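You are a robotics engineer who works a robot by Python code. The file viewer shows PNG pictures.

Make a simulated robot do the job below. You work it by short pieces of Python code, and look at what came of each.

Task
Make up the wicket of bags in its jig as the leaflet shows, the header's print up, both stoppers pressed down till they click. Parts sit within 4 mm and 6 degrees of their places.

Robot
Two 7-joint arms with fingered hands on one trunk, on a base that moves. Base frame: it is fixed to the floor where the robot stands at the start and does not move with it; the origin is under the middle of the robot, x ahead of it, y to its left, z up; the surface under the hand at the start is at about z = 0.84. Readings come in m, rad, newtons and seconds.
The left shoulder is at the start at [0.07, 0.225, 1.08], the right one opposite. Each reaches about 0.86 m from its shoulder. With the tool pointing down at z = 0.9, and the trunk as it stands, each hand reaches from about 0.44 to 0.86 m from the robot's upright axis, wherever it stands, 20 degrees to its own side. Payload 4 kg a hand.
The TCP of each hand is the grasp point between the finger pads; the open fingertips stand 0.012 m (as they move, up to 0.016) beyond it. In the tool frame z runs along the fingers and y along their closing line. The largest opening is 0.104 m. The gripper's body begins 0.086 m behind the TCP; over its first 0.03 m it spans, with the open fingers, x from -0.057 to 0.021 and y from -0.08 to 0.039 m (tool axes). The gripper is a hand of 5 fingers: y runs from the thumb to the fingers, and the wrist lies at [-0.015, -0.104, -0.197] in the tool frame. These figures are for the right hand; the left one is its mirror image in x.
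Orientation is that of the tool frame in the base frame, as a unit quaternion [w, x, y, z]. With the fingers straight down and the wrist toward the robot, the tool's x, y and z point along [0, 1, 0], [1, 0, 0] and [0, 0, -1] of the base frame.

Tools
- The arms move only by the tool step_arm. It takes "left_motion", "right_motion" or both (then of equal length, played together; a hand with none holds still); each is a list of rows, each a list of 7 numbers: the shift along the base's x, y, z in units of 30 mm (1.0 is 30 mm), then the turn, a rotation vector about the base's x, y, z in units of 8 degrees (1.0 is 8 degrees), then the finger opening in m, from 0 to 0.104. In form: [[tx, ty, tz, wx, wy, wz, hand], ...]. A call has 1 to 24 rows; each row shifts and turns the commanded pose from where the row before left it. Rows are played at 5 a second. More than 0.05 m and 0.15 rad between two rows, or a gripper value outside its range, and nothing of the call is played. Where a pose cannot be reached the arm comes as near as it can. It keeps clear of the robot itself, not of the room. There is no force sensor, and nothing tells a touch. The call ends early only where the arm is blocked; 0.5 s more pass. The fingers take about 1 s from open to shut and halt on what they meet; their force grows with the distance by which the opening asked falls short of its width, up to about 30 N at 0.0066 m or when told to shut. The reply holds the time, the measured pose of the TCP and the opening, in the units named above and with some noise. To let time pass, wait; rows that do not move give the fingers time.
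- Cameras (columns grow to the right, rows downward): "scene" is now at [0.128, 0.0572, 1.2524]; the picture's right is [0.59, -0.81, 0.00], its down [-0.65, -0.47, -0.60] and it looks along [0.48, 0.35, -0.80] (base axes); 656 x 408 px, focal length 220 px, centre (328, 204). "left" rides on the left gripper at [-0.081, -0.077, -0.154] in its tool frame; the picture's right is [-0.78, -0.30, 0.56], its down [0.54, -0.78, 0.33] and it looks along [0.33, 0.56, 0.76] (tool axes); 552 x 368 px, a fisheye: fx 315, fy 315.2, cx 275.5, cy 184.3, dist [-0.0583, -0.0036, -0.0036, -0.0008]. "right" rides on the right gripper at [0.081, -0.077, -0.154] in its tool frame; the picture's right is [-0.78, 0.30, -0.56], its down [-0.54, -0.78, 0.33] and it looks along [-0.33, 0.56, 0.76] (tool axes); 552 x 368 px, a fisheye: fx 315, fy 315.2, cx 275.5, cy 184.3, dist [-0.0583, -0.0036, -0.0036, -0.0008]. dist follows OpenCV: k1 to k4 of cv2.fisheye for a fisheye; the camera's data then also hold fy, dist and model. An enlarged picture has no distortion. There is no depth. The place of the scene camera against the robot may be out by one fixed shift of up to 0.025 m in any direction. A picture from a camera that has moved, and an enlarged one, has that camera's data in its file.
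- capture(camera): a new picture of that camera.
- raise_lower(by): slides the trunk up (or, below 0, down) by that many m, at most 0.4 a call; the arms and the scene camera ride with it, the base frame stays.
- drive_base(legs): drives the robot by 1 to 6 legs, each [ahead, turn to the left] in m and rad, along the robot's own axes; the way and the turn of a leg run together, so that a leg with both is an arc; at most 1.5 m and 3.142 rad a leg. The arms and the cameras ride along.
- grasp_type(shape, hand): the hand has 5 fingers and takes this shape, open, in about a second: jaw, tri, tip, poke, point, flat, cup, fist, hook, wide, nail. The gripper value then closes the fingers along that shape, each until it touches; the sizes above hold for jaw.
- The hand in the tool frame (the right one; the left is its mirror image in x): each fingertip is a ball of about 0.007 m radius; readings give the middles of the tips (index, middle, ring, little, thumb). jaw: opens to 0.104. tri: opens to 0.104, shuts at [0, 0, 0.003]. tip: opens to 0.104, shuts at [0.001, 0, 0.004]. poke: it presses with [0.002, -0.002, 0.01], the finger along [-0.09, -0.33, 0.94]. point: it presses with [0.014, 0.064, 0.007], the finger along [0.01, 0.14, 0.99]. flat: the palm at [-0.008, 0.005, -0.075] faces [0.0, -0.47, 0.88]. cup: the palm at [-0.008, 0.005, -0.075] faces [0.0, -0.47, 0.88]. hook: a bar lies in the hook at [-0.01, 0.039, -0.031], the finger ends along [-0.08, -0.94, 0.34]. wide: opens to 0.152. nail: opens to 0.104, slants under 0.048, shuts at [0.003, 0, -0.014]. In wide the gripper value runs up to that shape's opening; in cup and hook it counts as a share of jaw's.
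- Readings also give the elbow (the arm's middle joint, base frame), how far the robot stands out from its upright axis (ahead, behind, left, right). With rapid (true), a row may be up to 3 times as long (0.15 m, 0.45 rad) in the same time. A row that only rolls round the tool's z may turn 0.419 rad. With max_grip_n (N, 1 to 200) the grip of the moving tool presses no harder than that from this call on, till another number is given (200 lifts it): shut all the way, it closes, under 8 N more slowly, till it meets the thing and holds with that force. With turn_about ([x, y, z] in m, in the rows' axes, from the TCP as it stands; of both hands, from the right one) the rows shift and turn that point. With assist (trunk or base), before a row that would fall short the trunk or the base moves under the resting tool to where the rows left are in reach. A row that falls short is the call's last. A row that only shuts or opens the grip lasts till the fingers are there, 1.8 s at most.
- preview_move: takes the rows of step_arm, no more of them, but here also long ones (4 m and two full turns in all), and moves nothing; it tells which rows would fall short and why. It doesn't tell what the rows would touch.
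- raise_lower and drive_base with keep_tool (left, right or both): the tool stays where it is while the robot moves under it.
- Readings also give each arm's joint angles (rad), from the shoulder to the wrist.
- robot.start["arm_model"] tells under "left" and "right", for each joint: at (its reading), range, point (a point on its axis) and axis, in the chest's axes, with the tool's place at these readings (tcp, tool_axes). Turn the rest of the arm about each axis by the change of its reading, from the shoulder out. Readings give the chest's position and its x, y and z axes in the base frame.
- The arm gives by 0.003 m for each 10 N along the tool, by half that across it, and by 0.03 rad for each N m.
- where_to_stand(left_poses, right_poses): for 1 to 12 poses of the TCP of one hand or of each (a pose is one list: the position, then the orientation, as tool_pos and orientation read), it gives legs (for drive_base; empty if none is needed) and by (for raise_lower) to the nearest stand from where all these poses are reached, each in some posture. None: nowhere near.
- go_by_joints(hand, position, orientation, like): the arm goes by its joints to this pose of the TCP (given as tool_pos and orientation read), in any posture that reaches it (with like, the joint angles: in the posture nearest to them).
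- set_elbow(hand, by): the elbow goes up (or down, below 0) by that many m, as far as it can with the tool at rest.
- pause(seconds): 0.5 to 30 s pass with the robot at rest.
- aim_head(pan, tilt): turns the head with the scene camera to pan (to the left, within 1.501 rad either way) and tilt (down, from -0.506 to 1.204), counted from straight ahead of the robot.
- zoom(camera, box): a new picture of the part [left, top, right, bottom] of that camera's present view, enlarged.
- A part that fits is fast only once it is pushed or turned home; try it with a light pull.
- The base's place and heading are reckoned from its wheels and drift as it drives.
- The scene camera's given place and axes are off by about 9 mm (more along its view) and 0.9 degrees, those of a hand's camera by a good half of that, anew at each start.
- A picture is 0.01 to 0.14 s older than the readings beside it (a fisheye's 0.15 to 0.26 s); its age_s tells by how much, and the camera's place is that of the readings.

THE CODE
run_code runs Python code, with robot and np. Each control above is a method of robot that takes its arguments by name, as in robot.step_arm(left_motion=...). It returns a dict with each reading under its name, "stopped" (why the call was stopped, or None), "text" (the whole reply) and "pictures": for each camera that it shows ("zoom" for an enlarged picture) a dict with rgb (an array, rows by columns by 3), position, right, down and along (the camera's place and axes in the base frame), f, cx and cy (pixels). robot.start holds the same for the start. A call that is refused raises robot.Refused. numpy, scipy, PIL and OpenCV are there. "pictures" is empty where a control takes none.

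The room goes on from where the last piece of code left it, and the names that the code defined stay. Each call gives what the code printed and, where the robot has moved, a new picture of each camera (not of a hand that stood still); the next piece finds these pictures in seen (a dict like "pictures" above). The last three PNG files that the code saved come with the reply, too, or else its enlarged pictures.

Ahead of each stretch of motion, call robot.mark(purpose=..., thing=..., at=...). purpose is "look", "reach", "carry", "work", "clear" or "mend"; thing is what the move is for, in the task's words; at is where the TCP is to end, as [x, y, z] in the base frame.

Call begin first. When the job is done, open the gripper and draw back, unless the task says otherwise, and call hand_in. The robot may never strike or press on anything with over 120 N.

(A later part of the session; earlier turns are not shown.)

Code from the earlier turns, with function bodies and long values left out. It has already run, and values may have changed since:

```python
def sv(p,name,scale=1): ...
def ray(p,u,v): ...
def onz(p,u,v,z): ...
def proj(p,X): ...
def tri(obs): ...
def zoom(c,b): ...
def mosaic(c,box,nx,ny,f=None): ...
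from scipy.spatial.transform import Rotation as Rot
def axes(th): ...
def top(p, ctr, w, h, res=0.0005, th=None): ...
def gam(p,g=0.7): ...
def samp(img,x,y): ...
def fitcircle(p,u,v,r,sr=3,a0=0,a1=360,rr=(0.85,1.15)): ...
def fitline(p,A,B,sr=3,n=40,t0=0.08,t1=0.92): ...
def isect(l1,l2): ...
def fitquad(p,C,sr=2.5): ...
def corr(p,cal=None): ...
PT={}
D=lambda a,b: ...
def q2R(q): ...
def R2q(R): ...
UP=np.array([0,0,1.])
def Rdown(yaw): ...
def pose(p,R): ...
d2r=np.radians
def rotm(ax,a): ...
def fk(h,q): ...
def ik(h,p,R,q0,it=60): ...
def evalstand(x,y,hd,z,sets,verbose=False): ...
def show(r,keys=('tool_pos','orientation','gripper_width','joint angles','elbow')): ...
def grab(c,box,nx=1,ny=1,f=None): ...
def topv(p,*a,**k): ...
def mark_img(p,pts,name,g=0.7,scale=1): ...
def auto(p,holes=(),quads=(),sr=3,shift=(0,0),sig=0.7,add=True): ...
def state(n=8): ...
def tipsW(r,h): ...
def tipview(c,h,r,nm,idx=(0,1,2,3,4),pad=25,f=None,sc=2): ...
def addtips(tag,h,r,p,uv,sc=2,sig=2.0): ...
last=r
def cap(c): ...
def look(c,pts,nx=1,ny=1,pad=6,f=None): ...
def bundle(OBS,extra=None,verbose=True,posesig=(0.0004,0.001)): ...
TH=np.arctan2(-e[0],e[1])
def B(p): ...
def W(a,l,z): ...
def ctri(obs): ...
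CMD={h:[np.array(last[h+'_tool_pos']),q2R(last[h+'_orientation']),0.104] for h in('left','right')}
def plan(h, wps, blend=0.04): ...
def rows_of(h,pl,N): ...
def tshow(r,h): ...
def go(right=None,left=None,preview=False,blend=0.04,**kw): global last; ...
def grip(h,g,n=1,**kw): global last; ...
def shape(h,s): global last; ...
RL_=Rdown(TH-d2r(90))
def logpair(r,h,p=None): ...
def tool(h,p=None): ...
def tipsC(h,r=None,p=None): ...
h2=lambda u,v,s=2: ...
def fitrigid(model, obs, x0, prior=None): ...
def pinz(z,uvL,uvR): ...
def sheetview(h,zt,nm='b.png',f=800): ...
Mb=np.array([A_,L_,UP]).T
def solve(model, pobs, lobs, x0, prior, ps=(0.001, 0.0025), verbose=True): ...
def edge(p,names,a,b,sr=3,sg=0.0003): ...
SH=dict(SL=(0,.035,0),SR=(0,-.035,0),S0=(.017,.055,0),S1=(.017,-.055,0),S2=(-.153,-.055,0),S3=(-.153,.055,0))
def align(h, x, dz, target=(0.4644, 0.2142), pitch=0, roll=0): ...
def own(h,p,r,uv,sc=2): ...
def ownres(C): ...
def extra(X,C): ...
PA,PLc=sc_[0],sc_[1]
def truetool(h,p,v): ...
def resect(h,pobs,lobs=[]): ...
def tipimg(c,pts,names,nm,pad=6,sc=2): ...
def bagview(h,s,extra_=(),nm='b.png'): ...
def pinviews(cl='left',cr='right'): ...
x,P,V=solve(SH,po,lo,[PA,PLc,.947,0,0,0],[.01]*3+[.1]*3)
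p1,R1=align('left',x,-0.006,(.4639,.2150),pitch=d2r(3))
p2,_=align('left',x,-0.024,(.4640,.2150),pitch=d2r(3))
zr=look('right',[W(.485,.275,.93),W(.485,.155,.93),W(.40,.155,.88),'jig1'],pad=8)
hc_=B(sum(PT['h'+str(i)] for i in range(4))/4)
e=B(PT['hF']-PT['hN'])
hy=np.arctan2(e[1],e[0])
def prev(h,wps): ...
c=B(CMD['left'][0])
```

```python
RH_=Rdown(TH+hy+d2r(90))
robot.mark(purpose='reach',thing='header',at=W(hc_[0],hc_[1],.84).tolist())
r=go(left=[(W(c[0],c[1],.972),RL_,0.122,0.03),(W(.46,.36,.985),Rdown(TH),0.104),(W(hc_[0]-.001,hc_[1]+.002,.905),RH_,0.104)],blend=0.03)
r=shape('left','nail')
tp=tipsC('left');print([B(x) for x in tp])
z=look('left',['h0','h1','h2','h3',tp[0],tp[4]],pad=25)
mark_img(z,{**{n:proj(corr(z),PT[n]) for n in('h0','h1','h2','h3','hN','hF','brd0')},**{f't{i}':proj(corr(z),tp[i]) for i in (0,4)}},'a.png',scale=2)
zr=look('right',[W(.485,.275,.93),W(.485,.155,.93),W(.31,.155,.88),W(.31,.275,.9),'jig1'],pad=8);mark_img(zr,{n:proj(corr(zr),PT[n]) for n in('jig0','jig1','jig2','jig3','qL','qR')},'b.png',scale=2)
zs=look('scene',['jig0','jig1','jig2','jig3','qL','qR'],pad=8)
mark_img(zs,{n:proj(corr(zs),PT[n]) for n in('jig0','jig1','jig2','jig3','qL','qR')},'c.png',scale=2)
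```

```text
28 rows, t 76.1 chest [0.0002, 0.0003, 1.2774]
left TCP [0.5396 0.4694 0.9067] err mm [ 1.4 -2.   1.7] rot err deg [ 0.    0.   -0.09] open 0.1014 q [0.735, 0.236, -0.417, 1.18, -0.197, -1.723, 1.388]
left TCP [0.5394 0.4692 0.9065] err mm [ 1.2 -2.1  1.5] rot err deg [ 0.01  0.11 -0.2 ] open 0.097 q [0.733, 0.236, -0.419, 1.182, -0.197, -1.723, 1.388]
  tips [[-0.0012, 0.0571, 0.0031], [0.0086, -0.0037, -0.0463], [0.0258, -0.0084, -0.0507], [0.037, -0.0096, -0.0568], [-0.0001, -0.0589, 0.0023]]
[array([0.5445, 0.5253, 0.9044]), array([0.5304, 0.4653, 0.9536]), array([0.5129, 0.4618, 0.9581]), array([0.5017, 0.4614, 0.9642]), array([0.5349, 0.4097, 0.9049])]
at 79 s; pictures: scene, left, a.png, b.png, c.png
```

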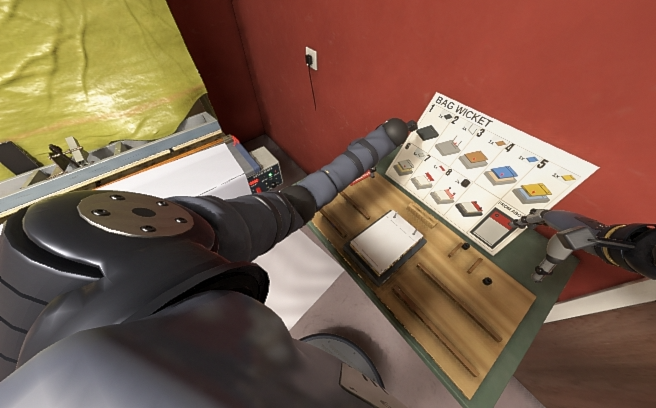

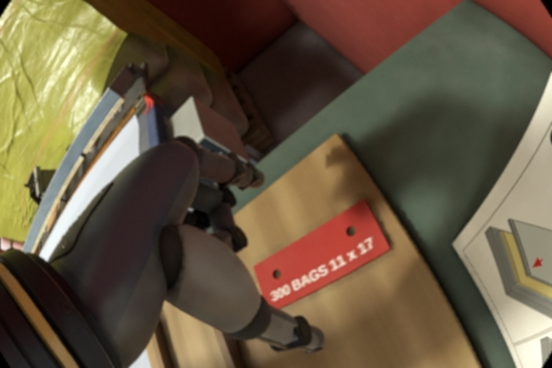

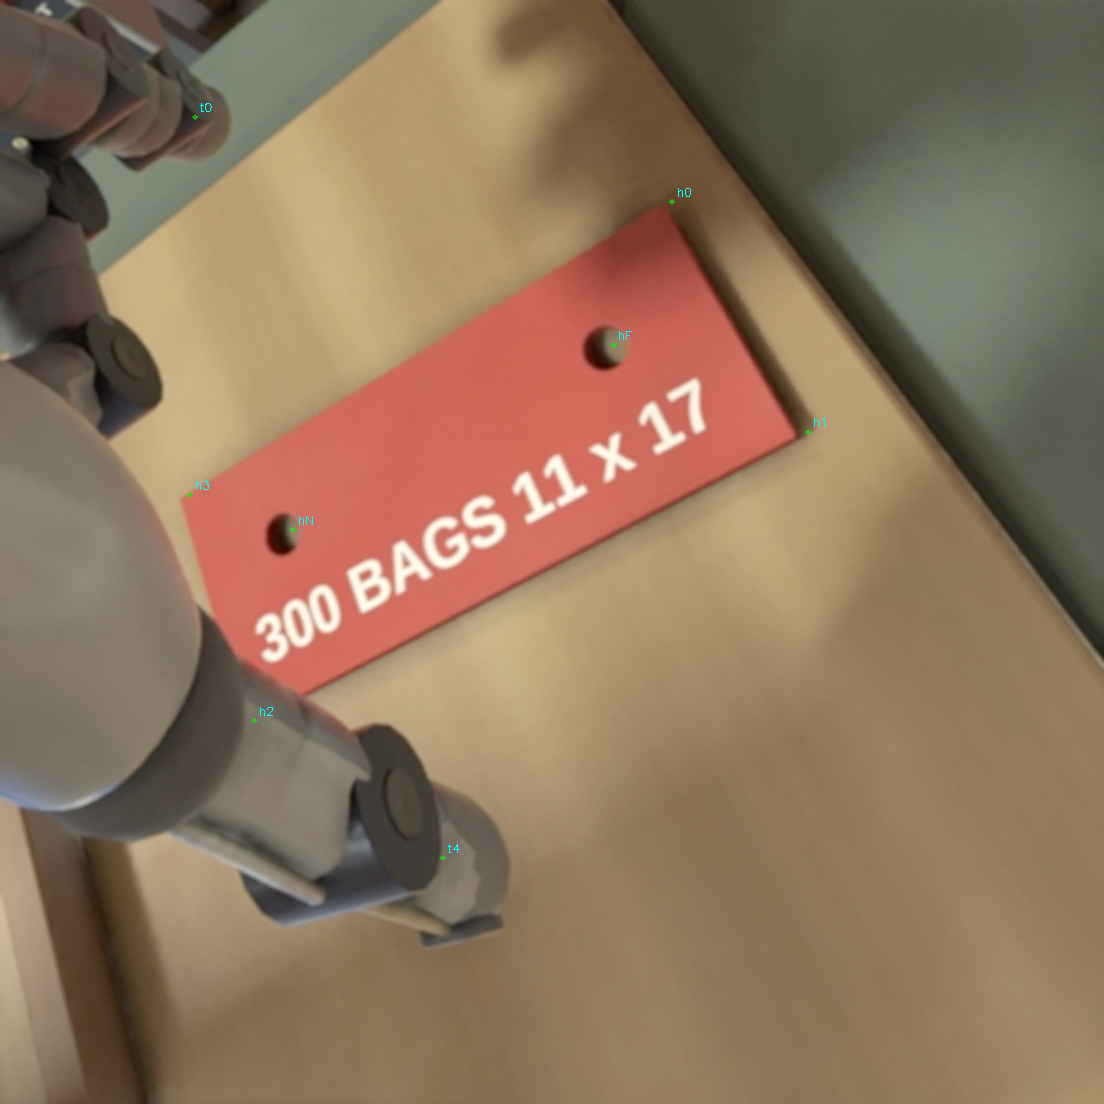

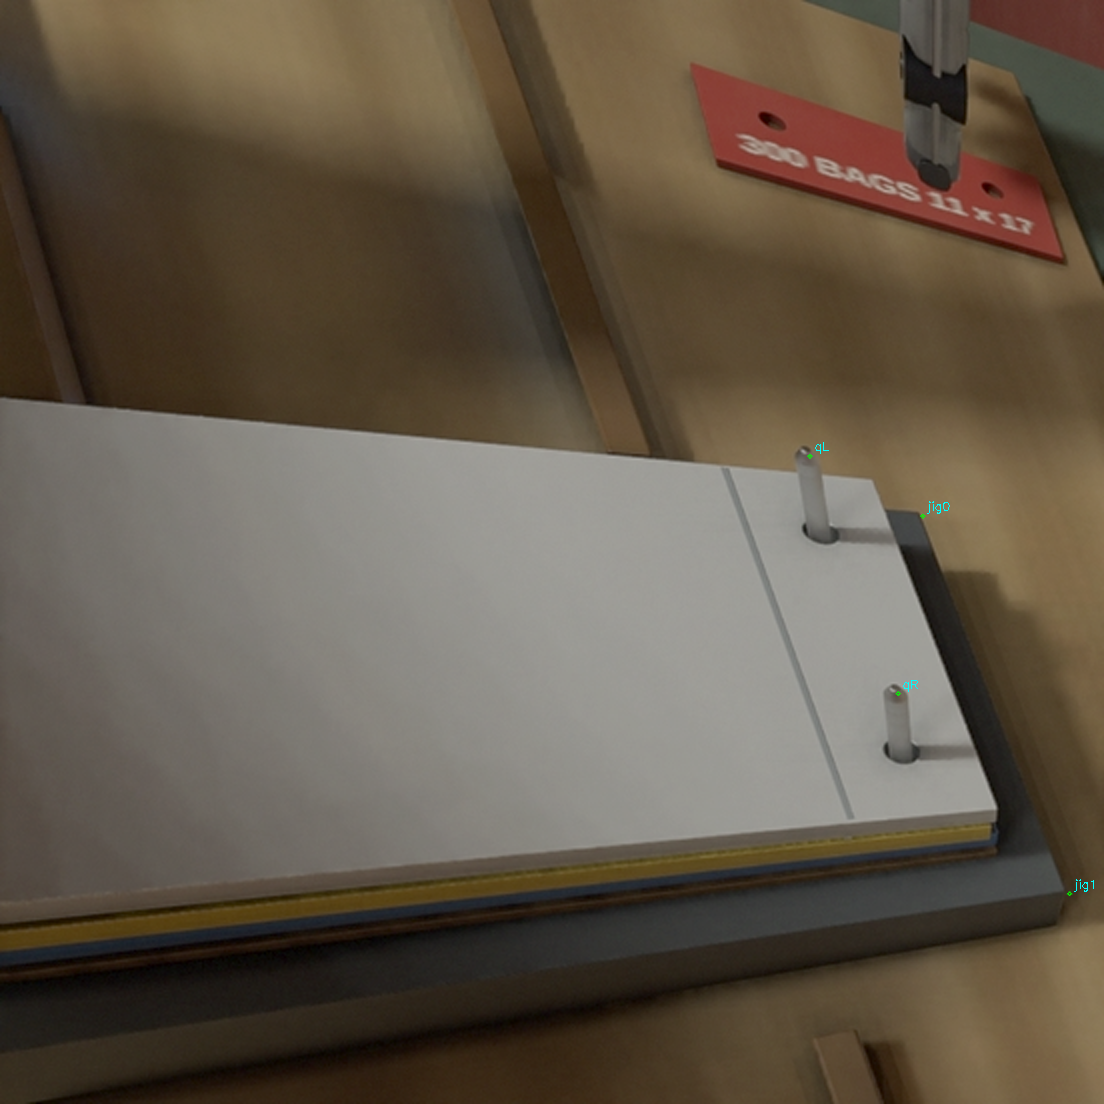

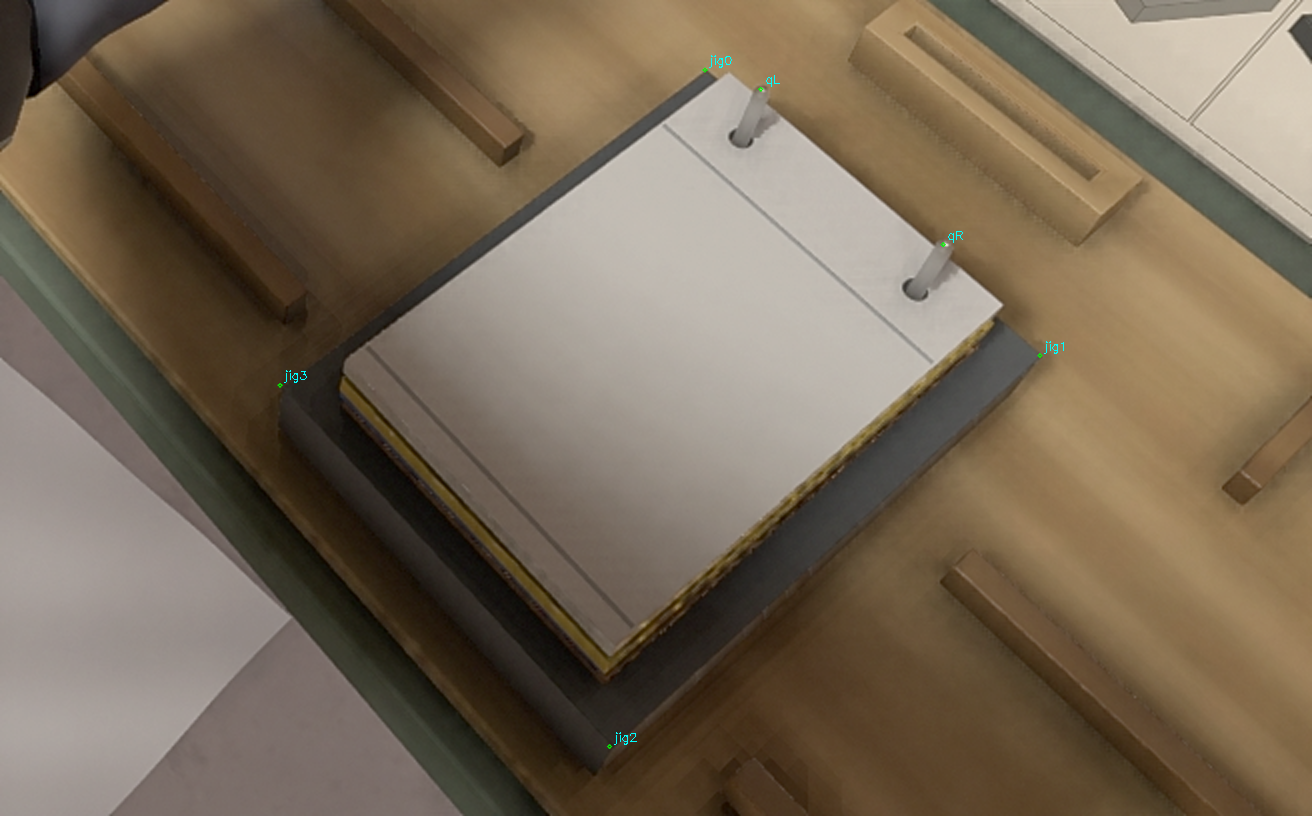

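```python
stat=[('jig0',zr,*h2(919,511)),('jig1',zr,*h2(1064,890)),('hF',zr,*h2(992,189)),('hN',zr,*h2(772,120)),('jig0',zs,*h2(707,70)),('jig1',zs,*h2(1041,355)),('jig3',zs,*h2(280,388),.0007)]
x,P,V=solve({**SH,'tL':lambda x:(x[6],.035+x[7],x[8]),'tR':lambda x:(x[9],-.035+x[7],x[8])},stat+[('SL',zr,*h2(820,533)),('SR',zr,*h2(901,752)),('S0',zr,*h2(871,479)),('S1',zr,*h2(997,807)),('tL',zr,*h2(805,449)),('tR',zr,*h2(896,687)),
  ('SL',zs,*h2(741,138)),('SR',zs,*h2(915,289)),('S0',zs,*h2(730,72)),('S1',zs,*h2(1003,305)),('S3',zs,*h2(344,361),.0006),('tL',zs,*h2(762,89)),('tR',zs,*h2(945,244))],[],[PA,PLc,.9036,0,0,0,0,0,.03,0],[.005]*3+[.05]*3+[.005]*4);print(P)
PT['qL']=PL=Mb@P['tL'];PT['qR']=PR=Mb@P['tR'];WZ=x[2]
t,R=resect('left',[(n,z,*h2(*uv)) for n,uv in dict(h0=(665,205),h1=(799,436),h3=(181,498),hN=(284,534),hF=(606,348)).items()])
```

```text
pose [0.4652 0.2153 0.904 ] rot(a,l,z) deg [-0.1  -0.31 -0.06] [-0.0009 -0.0001  0.0293 -0.0007] sd [0.3 0.3 0.5] [0.27 0.51 0.17]
 res(sig) jig0/r:0.2,-0.8 jig1/r:0.1,0.7 hF/r:0.3,-0.1 hN/r:-0.2,-0.2 jig0/s:-0.5,-0.1 jig1/s:0.6,0.1 jig3/s:-0.6,1.5 SL/r:-0.8,0.3 SR/r:-1.2,0.5 S0/r:-0.5,0.8 S1/r:1.2,-0.1 tL/r:0.9,-0.2 tR/r:0.4,-0.8 SL/s:0.4,-0.8 SR/s:0.8,-0.7 S0/s:-0.5,-0.7 S1/s:0.5,0.4 S3/s:-0.0,-0.1 tL/s:-0.3,0.2 tR/s:-0.7,1.1
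 cam right [ 0.7 -0.8 -0.2] [-0.08 -0.05  0.03]
 cam scene [-0.2  0.1  0.5] [0.   0.03 0.04]
{'SL': array([0.4652, 0.2503, 0.9039]), 'SR': array([0.4651, 0.1803, 0.904 ]), 'S0': array([0.4822, 0.2703, 0.904 ]), 'S1': array([0.4821, 0.1603, 0.9042]), 'S2': array([0.3121, 0.1604, 0.9033]), 'S3': array([0.3122, 0.2704, 0.9031]), 'tL': array([0.4641, 0.2503, 0.9332]), 'tR': array([0.4643, 0.1803, 0.9334])}
cam delta [ 0.8  0.2 -0.8] [-0.01 -0.12 -0.02] true TCP [0.5403 0.4687 0.9063] minus commanded mm [ 2.1 -2.7  1.3] rot [ 0.14  0.05 -0.17]
at 79 s; pictures: none, as the robot has not moved
```

```python
c=B(CMD['left'][0])
r=go(left=[(W(c[0]-.003,c[1]+.0009,.868),None,0.052,0.009)])
print(r['left_fingertips'][::4])
tp=tipsC('left');print([B(x) for x in tp[::4]])
z=look('left',['h0','h1','h2','h3',tp[0],tp[4]],pad=12)
mark_img(z,{**{n:proj(corr(z),PT[n]) for n in('h0','h1','h2','h3','hN','hF','brd0')},**{f't{i}':proj(corr(z),tp[i]) for i in (0,4)}},'a.png',scale=2)
zr=tipimg('right',tp[::4],['h0','h1','h2','h3'],'b.png',pad=8)
```

```text
5 rows, t 82.8 chest [0.0003, 0.0003, 1.2774]
left TCP [0.5357 0.4719 0.8679] err mm [ 0.5 -0.4 -0.1] rot err deg [ 0.01  0.11 -0.2 ] open 0.0563 q [0.698, 0.225, -0.421, 1.117, -0.211, -1.635, 1.424]
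[[0.0, 0.0353, -0.0061], [-0.0004, -0.0335, -0.0113]]
[array([0.5392, 0.5058, 0.876 ]), array([0.5346, 0.4371, 0.8811])]
at 83 s; pictures: scene, left, a.png, b.png
```

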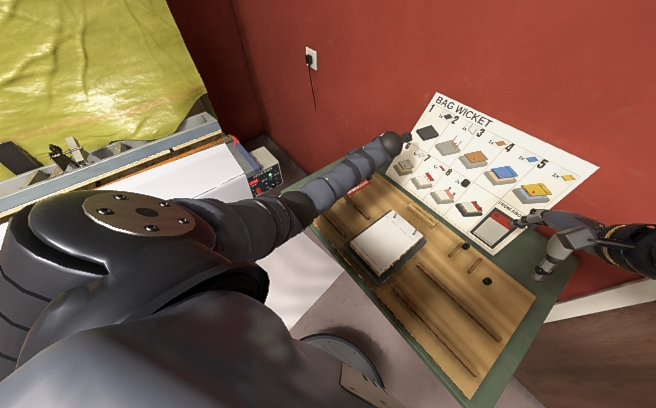

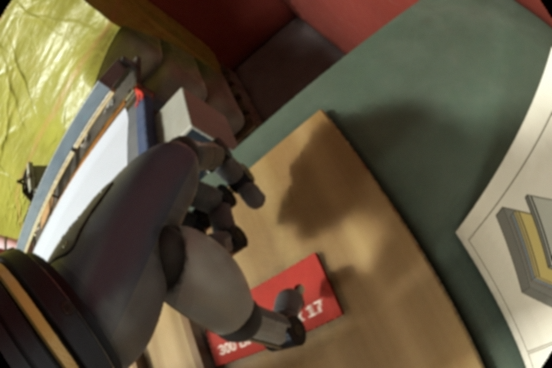

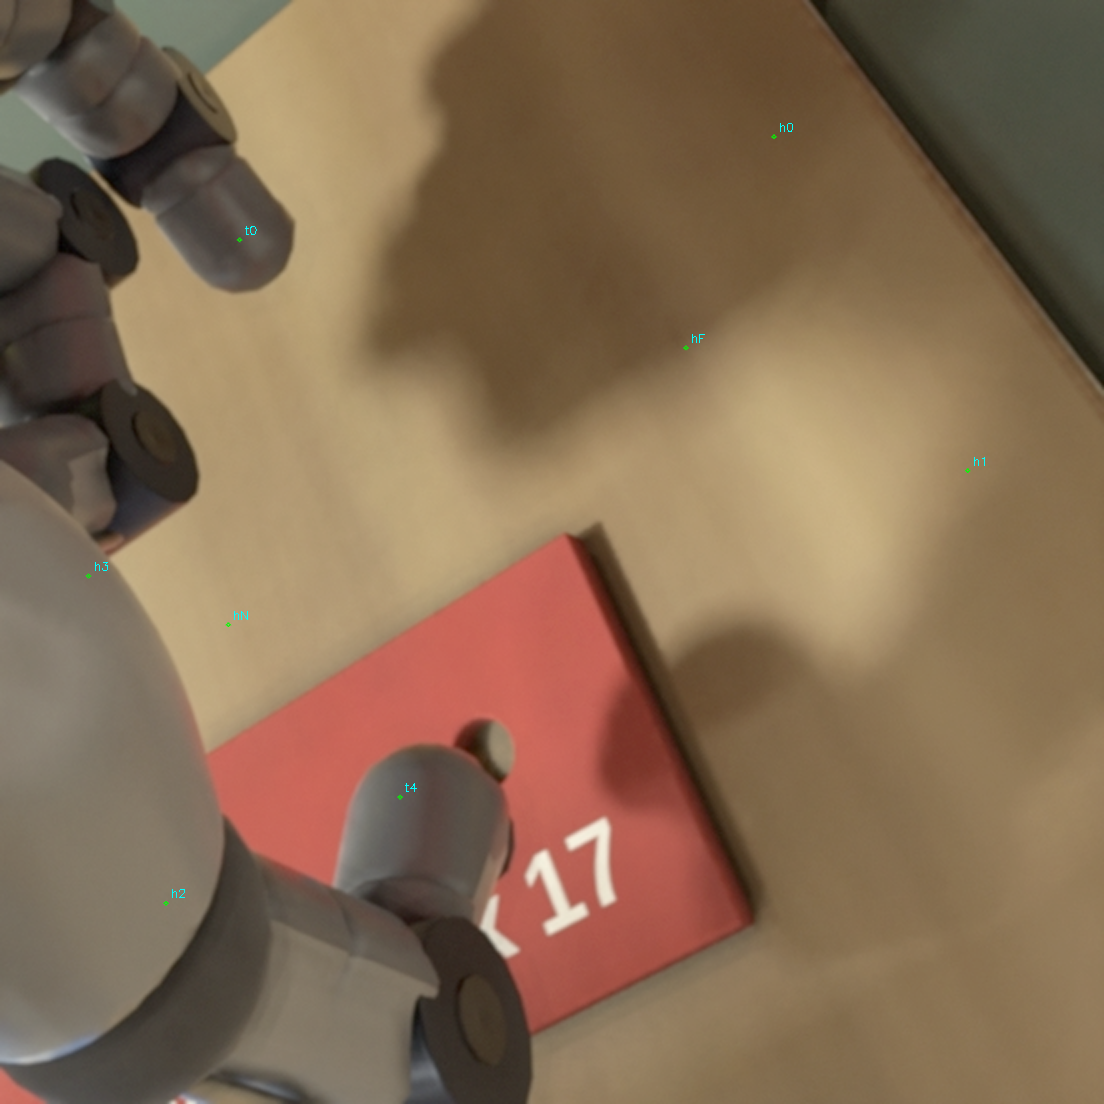

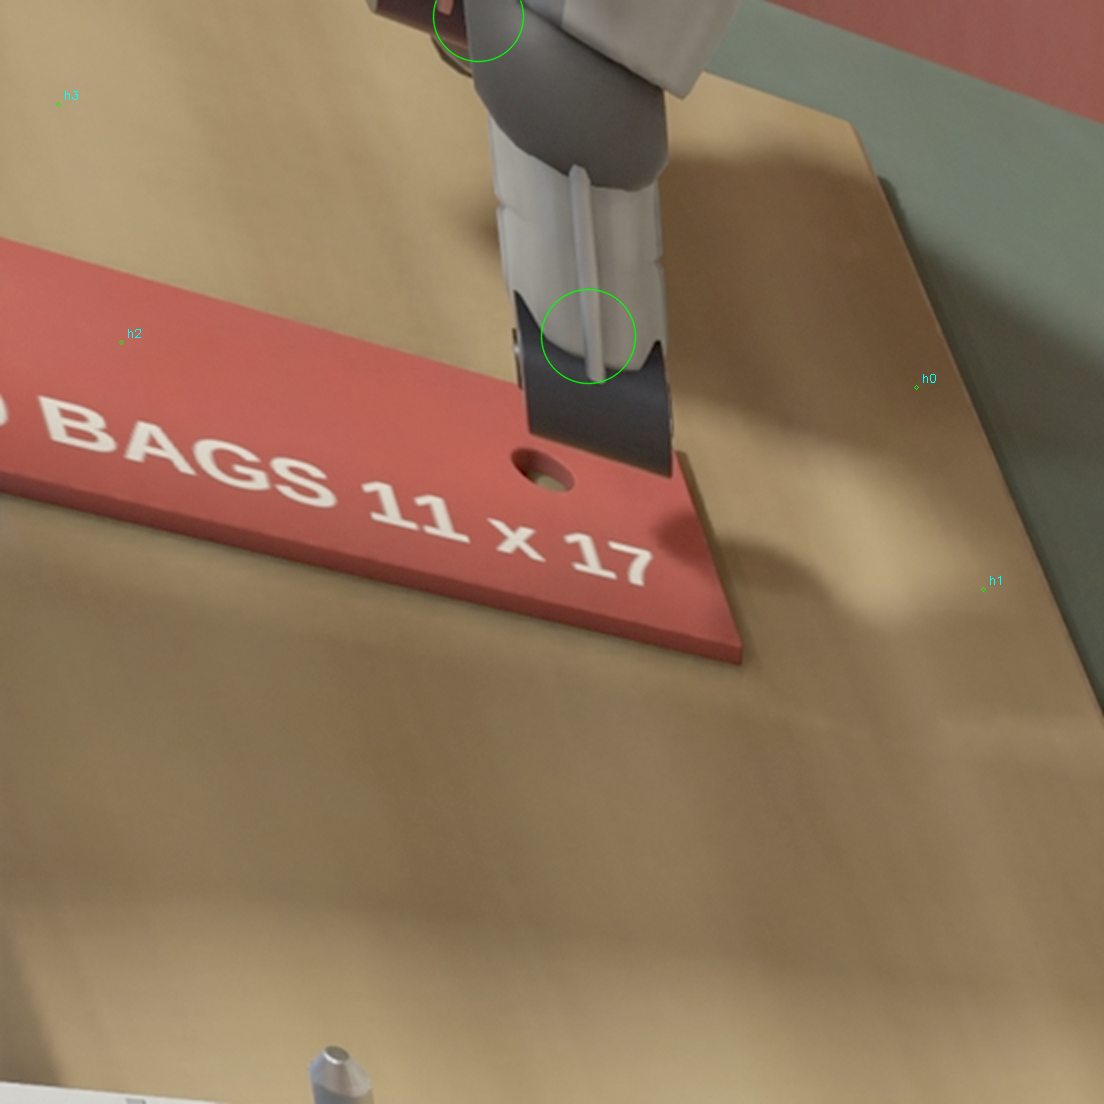

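```python
for n,uv in dict(h0=(567,533),h1=(753,919),hF=(485,751)).items(): print(n,B(onz(corr(z),*h2(*uv),0.852)))
print(B(onz(corr(zr),*h2(741,648),0.852)),B(onz(corr(zr),*h2(543,470),0.852)))
mr=look('right',[W(.43,.38,.85),W(.43,.50,.85),W(.61,.56,.85),W(.56,.38,.85),'jig0'],2,1,f=1200,pad=4)
tr=topv(mr,W(.51,.43,.852),0.30,0.22,res=0.0003);mark_img(tr,{n:proj(corr(tr),PT[n]) for n in('jig0','brd0','h0','h1','h2','h3','qL')},'a.png')
ml=look('left',[W(.43,.38,.85),W(.43,.50,.85),W(.61,.56,.85),W(.61,.38,.85)],2,2,f=800,pad=4)
tl=topv(ml,W(.51,.43,.852),0.30,0.22,res=0.0003);mark_img(tl,{n:proj(corr(tl),PT[n]) for n in('jig0','brd0','h0','h1','h2','h3','qL')},'b.png')
ms=look('scene',['brd0','brd1','brd2','brd3'],2,2,f=1100)
ts=topv(ms,[0.42,0.29,0.86],0.76,0.44,res=0.0006);mark_img(ts,{n:proj(corr(ts),PT[n]) for n in('jig0','jig1','brd0','brd1','st1','st2','qL','qR')},'c.png')
```

```text
h0 [0.5513 0.4616 0.852 ]
h1 [0.5506 0.4175 0.852 ]
hF [0.5308 0.4458 0.852 ]
[0.5493 0.418  0.852 ] [0.5308 0.4462 0.852 ]
at 83 s; pictures: a.png, b.png, c.png
```

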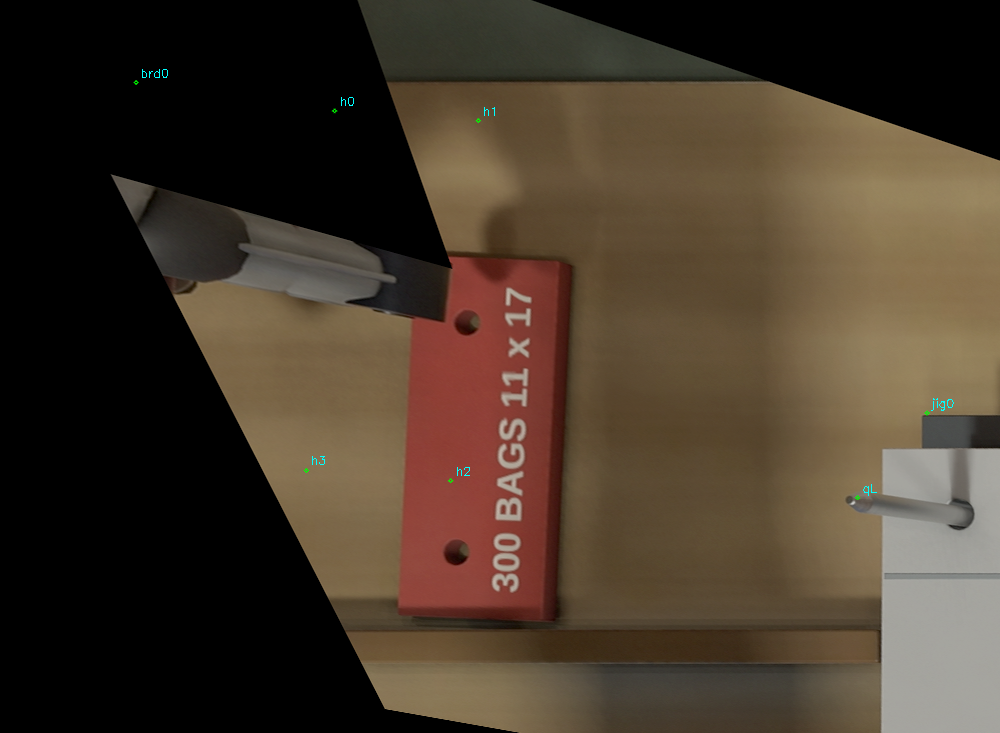

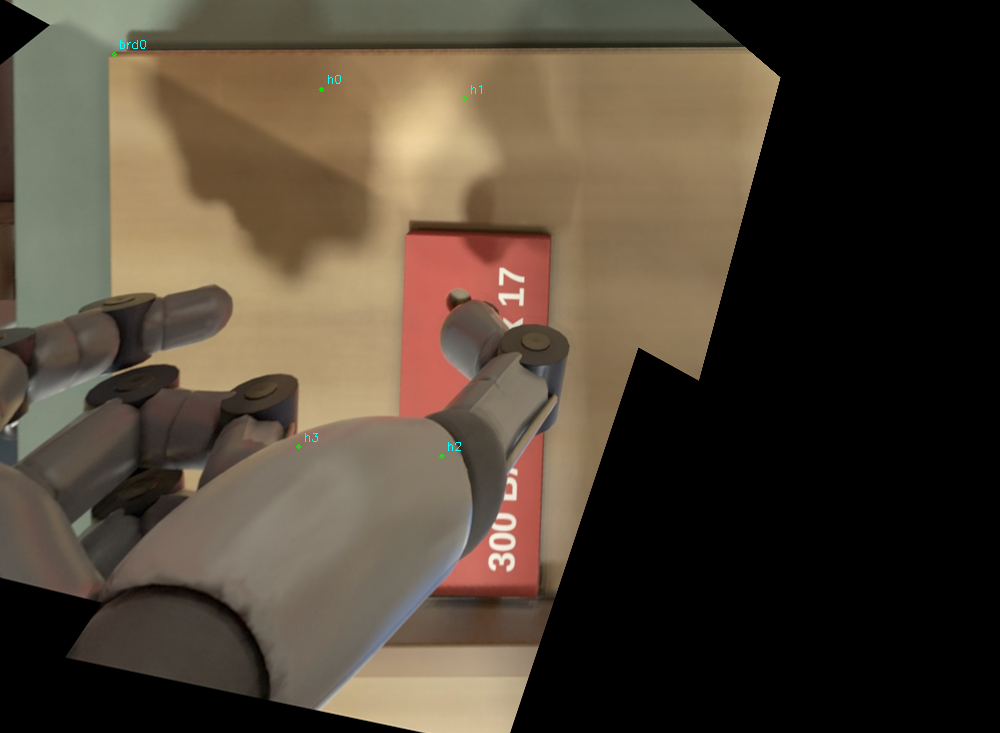

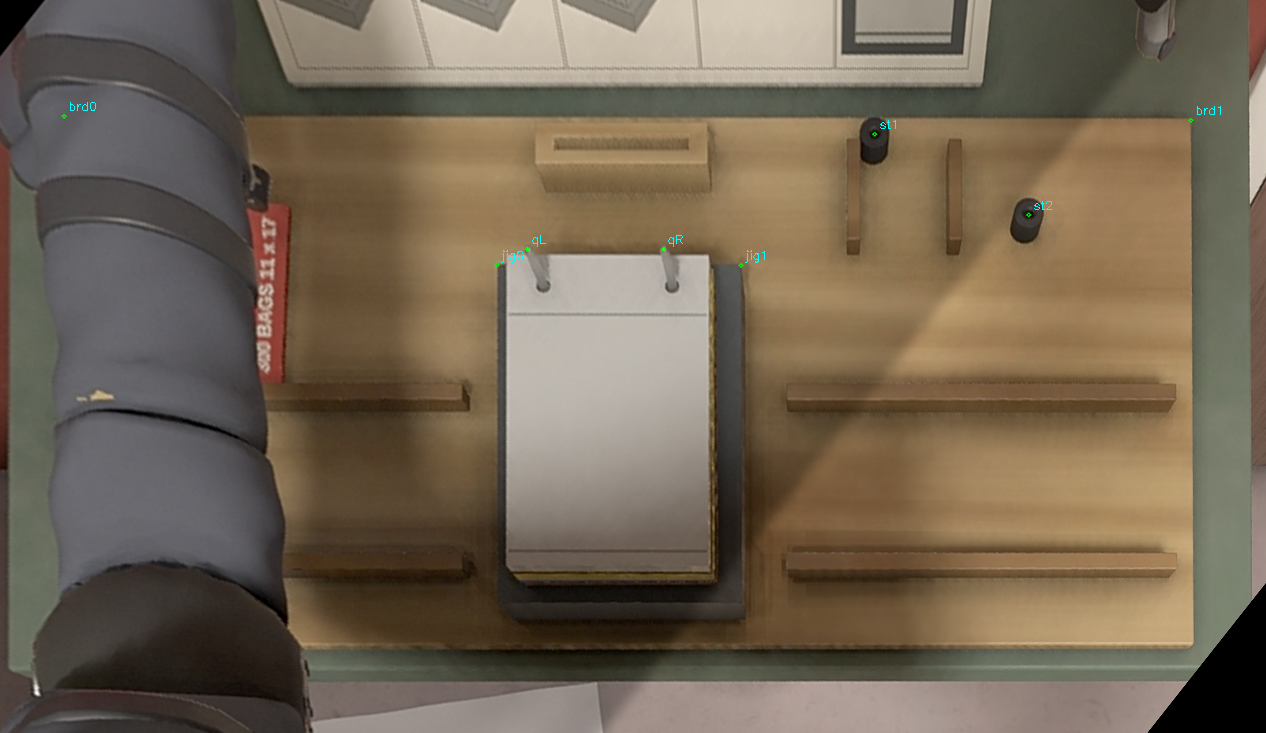

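```python
HM=dict(HL=(0,.035,0),HR=(0,-.035,0),H0=(.017,.055,0),H1=(.017,-.055,0),H2=(-.027,-.055,0),H3=(-.027,.055,0))
# header frame as it will lie on the wicket; now turned about +87 deg, so HL is the near hole
po=[('HR',tr,*fitcircle(tr,467,322,12,2)[:2]),('HL',tr,*fitcircle(tr,456,552,12,2)[:2]),('H0',tr,398,614,.0005),('H2',tr,561,261,.0005),('jig0',tr,922,415),
    ('H1',tl,406,235),('H2',tl,550,238),('brd0',tl,109,56),('HR',z,*h2(485,751),.0005)]
lo=edge(tl,('brd0','brd1'),(200,55),(730,50),sr=2)+edge(tl,('H2','H3'),(550,250),(548,320),sr=2)+edge(tl,('H2','H3'),(542,470),(538,585),sr=2)+edge(tl,('H0','H1'),(405,245),(400,410),sr=2)
x,P,V=solve(HM,po,lo,[.496,.449,.852,0,0,d2r(87)],[.01,.01,.0004,.003,.003,.1]);print(P)
hc_=(P['H0']+P['H1']+P['H2']+P['H3'])/4;hy=x[5]-np.pi/2;print(hc_,np.degrees(hy))
for n,m_ in dict(hN='HL',hF='HR',h0='H1',h1='H2',h2='H3',h3='H0').items(): PT[n]=Mb@P[m_]
t,R=truetool('left',tl,V['left']);dl=B(t-CMD['left'][0]);print('true-cmd',dl*1000,np.degrees(B(Rot.from_matrix(R@CMD['left'][1].T).as_rotvec())))
```

```text
pose [0.4957 0.4463 0.8522] rot(a,l,z) deg [-0.01 -0.07 87.55] [] sd [0.4 0.5 0.4] [0.16 0.17 0.19]
 res(sig) HR/r:0.3,-0.3 HL/r:-0.1,-0.1 H0/r:-0.5,-0.8 H2/r:-0.8,-0.3 jig0/r:0.8,1.3 H1/l:-0.3,1.8 H2/l:0.5,-0.1 brd0/l:-0.4,3.2 HR/l:0.8,-0.7 brd0-brd1/l:2.5 brd0-brd1/l:1.7 H2-H3/l:0.9 H2-H3/l:0.7 H2-H3/l:0.7 H2-H3/l:-0.5 H0-H1/l:0.8 H0-H1/l:1.0
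 cam right [ 0.7 -1.   0. ] [-0.02 -0.04  0.11]
 cam left [-0.9 -0.2 -1.5] [-0.03 -0.01 -0.18]
{'HL': array([0.4607, 0.4478, 0.8522]), 'HR': array([0.5306, 0.4448, 0.8522]), 'H0': array([0.4414, 0.4656, 0.8522]), 'H1': array([0.5513, 0.4609, 0.8523]), 'H2': array([0.5495, 0.417 , 0.8522]), 'H3': array([0.4396, 0.4217, 0.8522])}
[0.4955 0.4413 0.8522] -2.453533078725943
true-cmd [ 0.8113 -1.6797  0.32  ] [ 0.0759  0.1424 -0.3119]
at 83 s; pictures: none, as the robot has not moved
```

```python
RH_=Rdown(TH+hy+d2r(90.2))
robot.mark(purpose='reach',thing='header',at=W(.4935,.4424,.845).tolist())
r=go(left=[(W(.4935,.4424,.866),RH_,0.048,0.015),(W(.4935,.4424,.851),None,None,0.006)],blend=0.008)
print(r['left_fingertips'][::4])
tp=tipsC('left');print([B(x) for x in tp[::4]])
def hdrview():
    tp=tipsC('left')
    z=look('left',['h0','h1','h2','h3',tp[0],tp[4]],pad=12)
    mark_img(z,{**{n:proj(corr(z),PT[n]) for n in('h0','h1','h2','h3','hN','hF')},**{f't{i}':proj(corr(z),tp[i]) for i in (0,4)}},'a.png',scale=2)
    return z,tipimg('right',tp[::4],['h0','h1','h2','h3'],'b.png',pad=8)
z,zr=hdrview()
```

```text
7 rows, t 84.6 chest [0.0002, 0.0003, 1.2776]
left TCP [0.494  0.441  0.8508] err mm [ 0.5 -1.4 -0.2] rot err deg [ 0.23 -0.03 -0.07] open 0.0486 q [0.552, 0.244, -0.436, 1.323, -0.23, -1.733, 1.497]
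[[-0.0017, 0.0317, -0.0139], [-0.0001, -0.0323, -0.0146]]
[array([0.4975, 0.471 , 0.8658]), array([0.4933, 0.4071, 0.8663])]
at 85 s; pictures: scene, left, a.png, b.png
```

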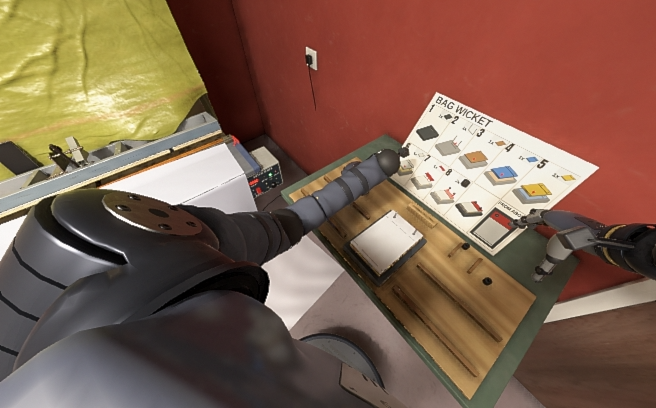

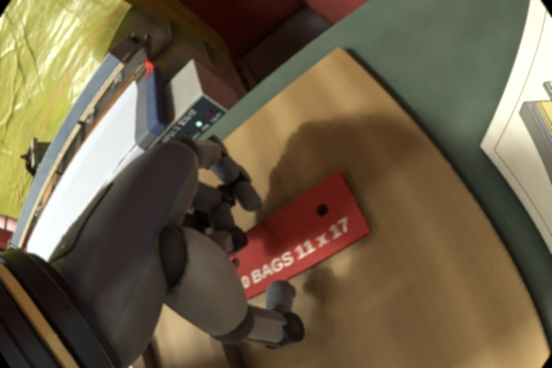

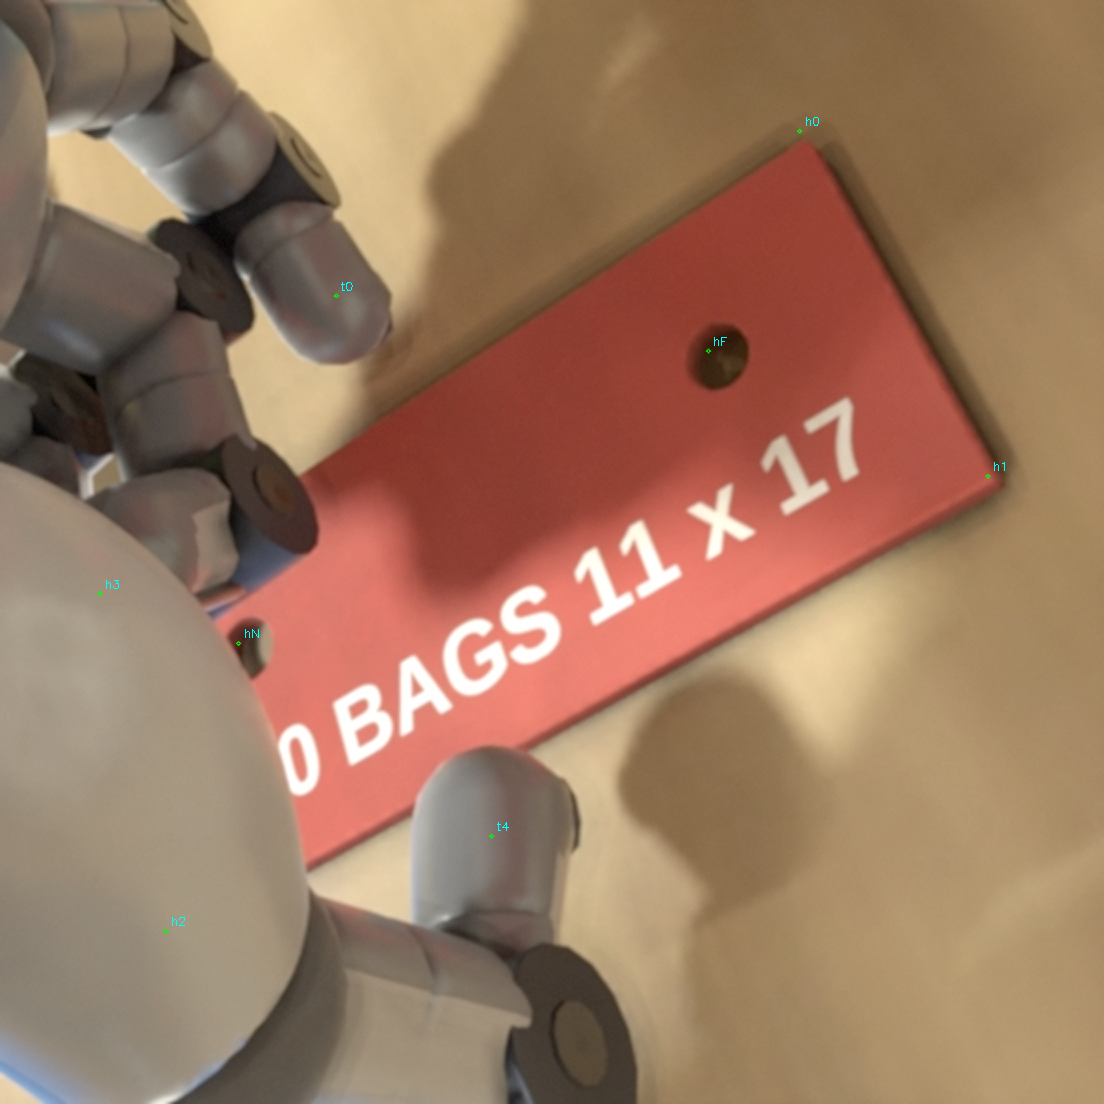

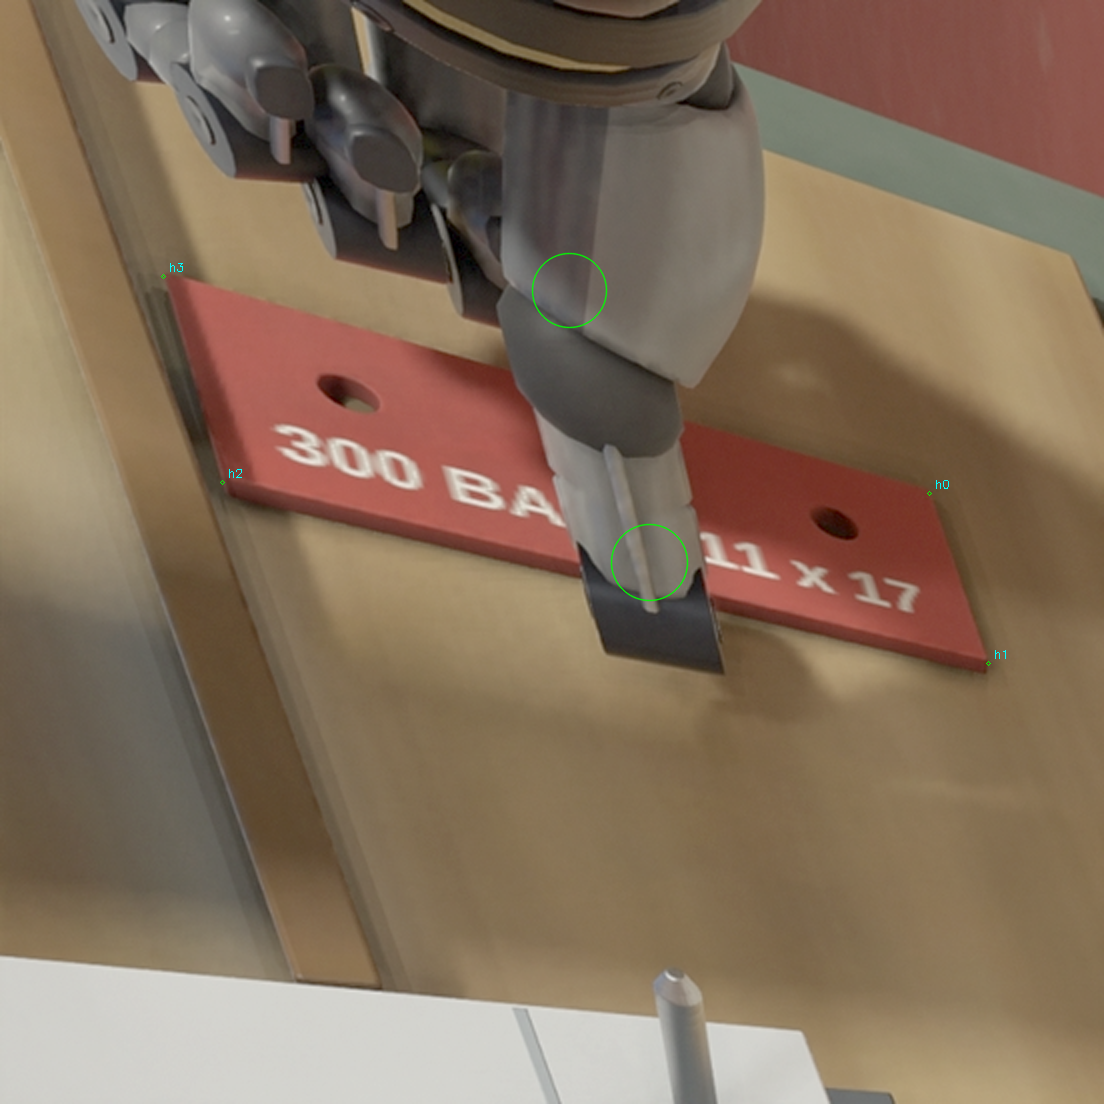

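```python
t,R=resect('left',[(n,z,*h2(*uv)) for n,uv in dict(h0=(805,135),h1=(998,479),hF=(717,356)).items()],edge(z,('h1','h2'),h2(330,855),h2(400,812),sr=2,sg=.0006))
tp=[B(t+R@np.array(f)) for f in last['left_fingertips'][::4]];mid=(tp[0]+tp[1])/2;print(tp,mid,hc_)
c=B(CMD['left'][0]);d=np.clip(hc_-mid,-.003,.003)
r=go(left=[(W(c[0]+d[0],c[1]+d[1],c[2]-0.003),None,None,0.004),(W(c[0]+d[0],c[1]+d[1],c[2]-(mid[2]-0.8555)),None,None,0.003)],blend=0.001)
print(r['left_fingertips'][::4]);z,zr=hdrview()
```

```text
cam delta [-0.4  0.6  0.4] [ 0.04  0.04 -0.05] true TCP [0.4941 0.4402 0.8523] minus commanded mm [ 0.6 -2.2  1.3] rot [ 0.23  0.   -0.05]
[array([0.4971, 0.4717, 0.8663]), array([0.4929, 0.4079, 0.8668])] [0.495  0.4398 0.8666] [0.4955 0.4413 0.8522]
4 rows, t 85.6 chest [-0.0002, -0.001, 1.2778]
left TCP [0.4949 0.4412 0.8427] err mm [ 0.9 -2.7  2.8] rot err deg [ 0.21 -0.14 -0.07] open 0.0485 q [0.55, 0.239, -0.436, 1.292, -0.234, -1.703, 1.508]
[[-0.0017, 0.0317, -0.0139], [0.0002, -0.0309, -0.0144]]
at 86 s; pictures: scene, left, a.png, b.png
```

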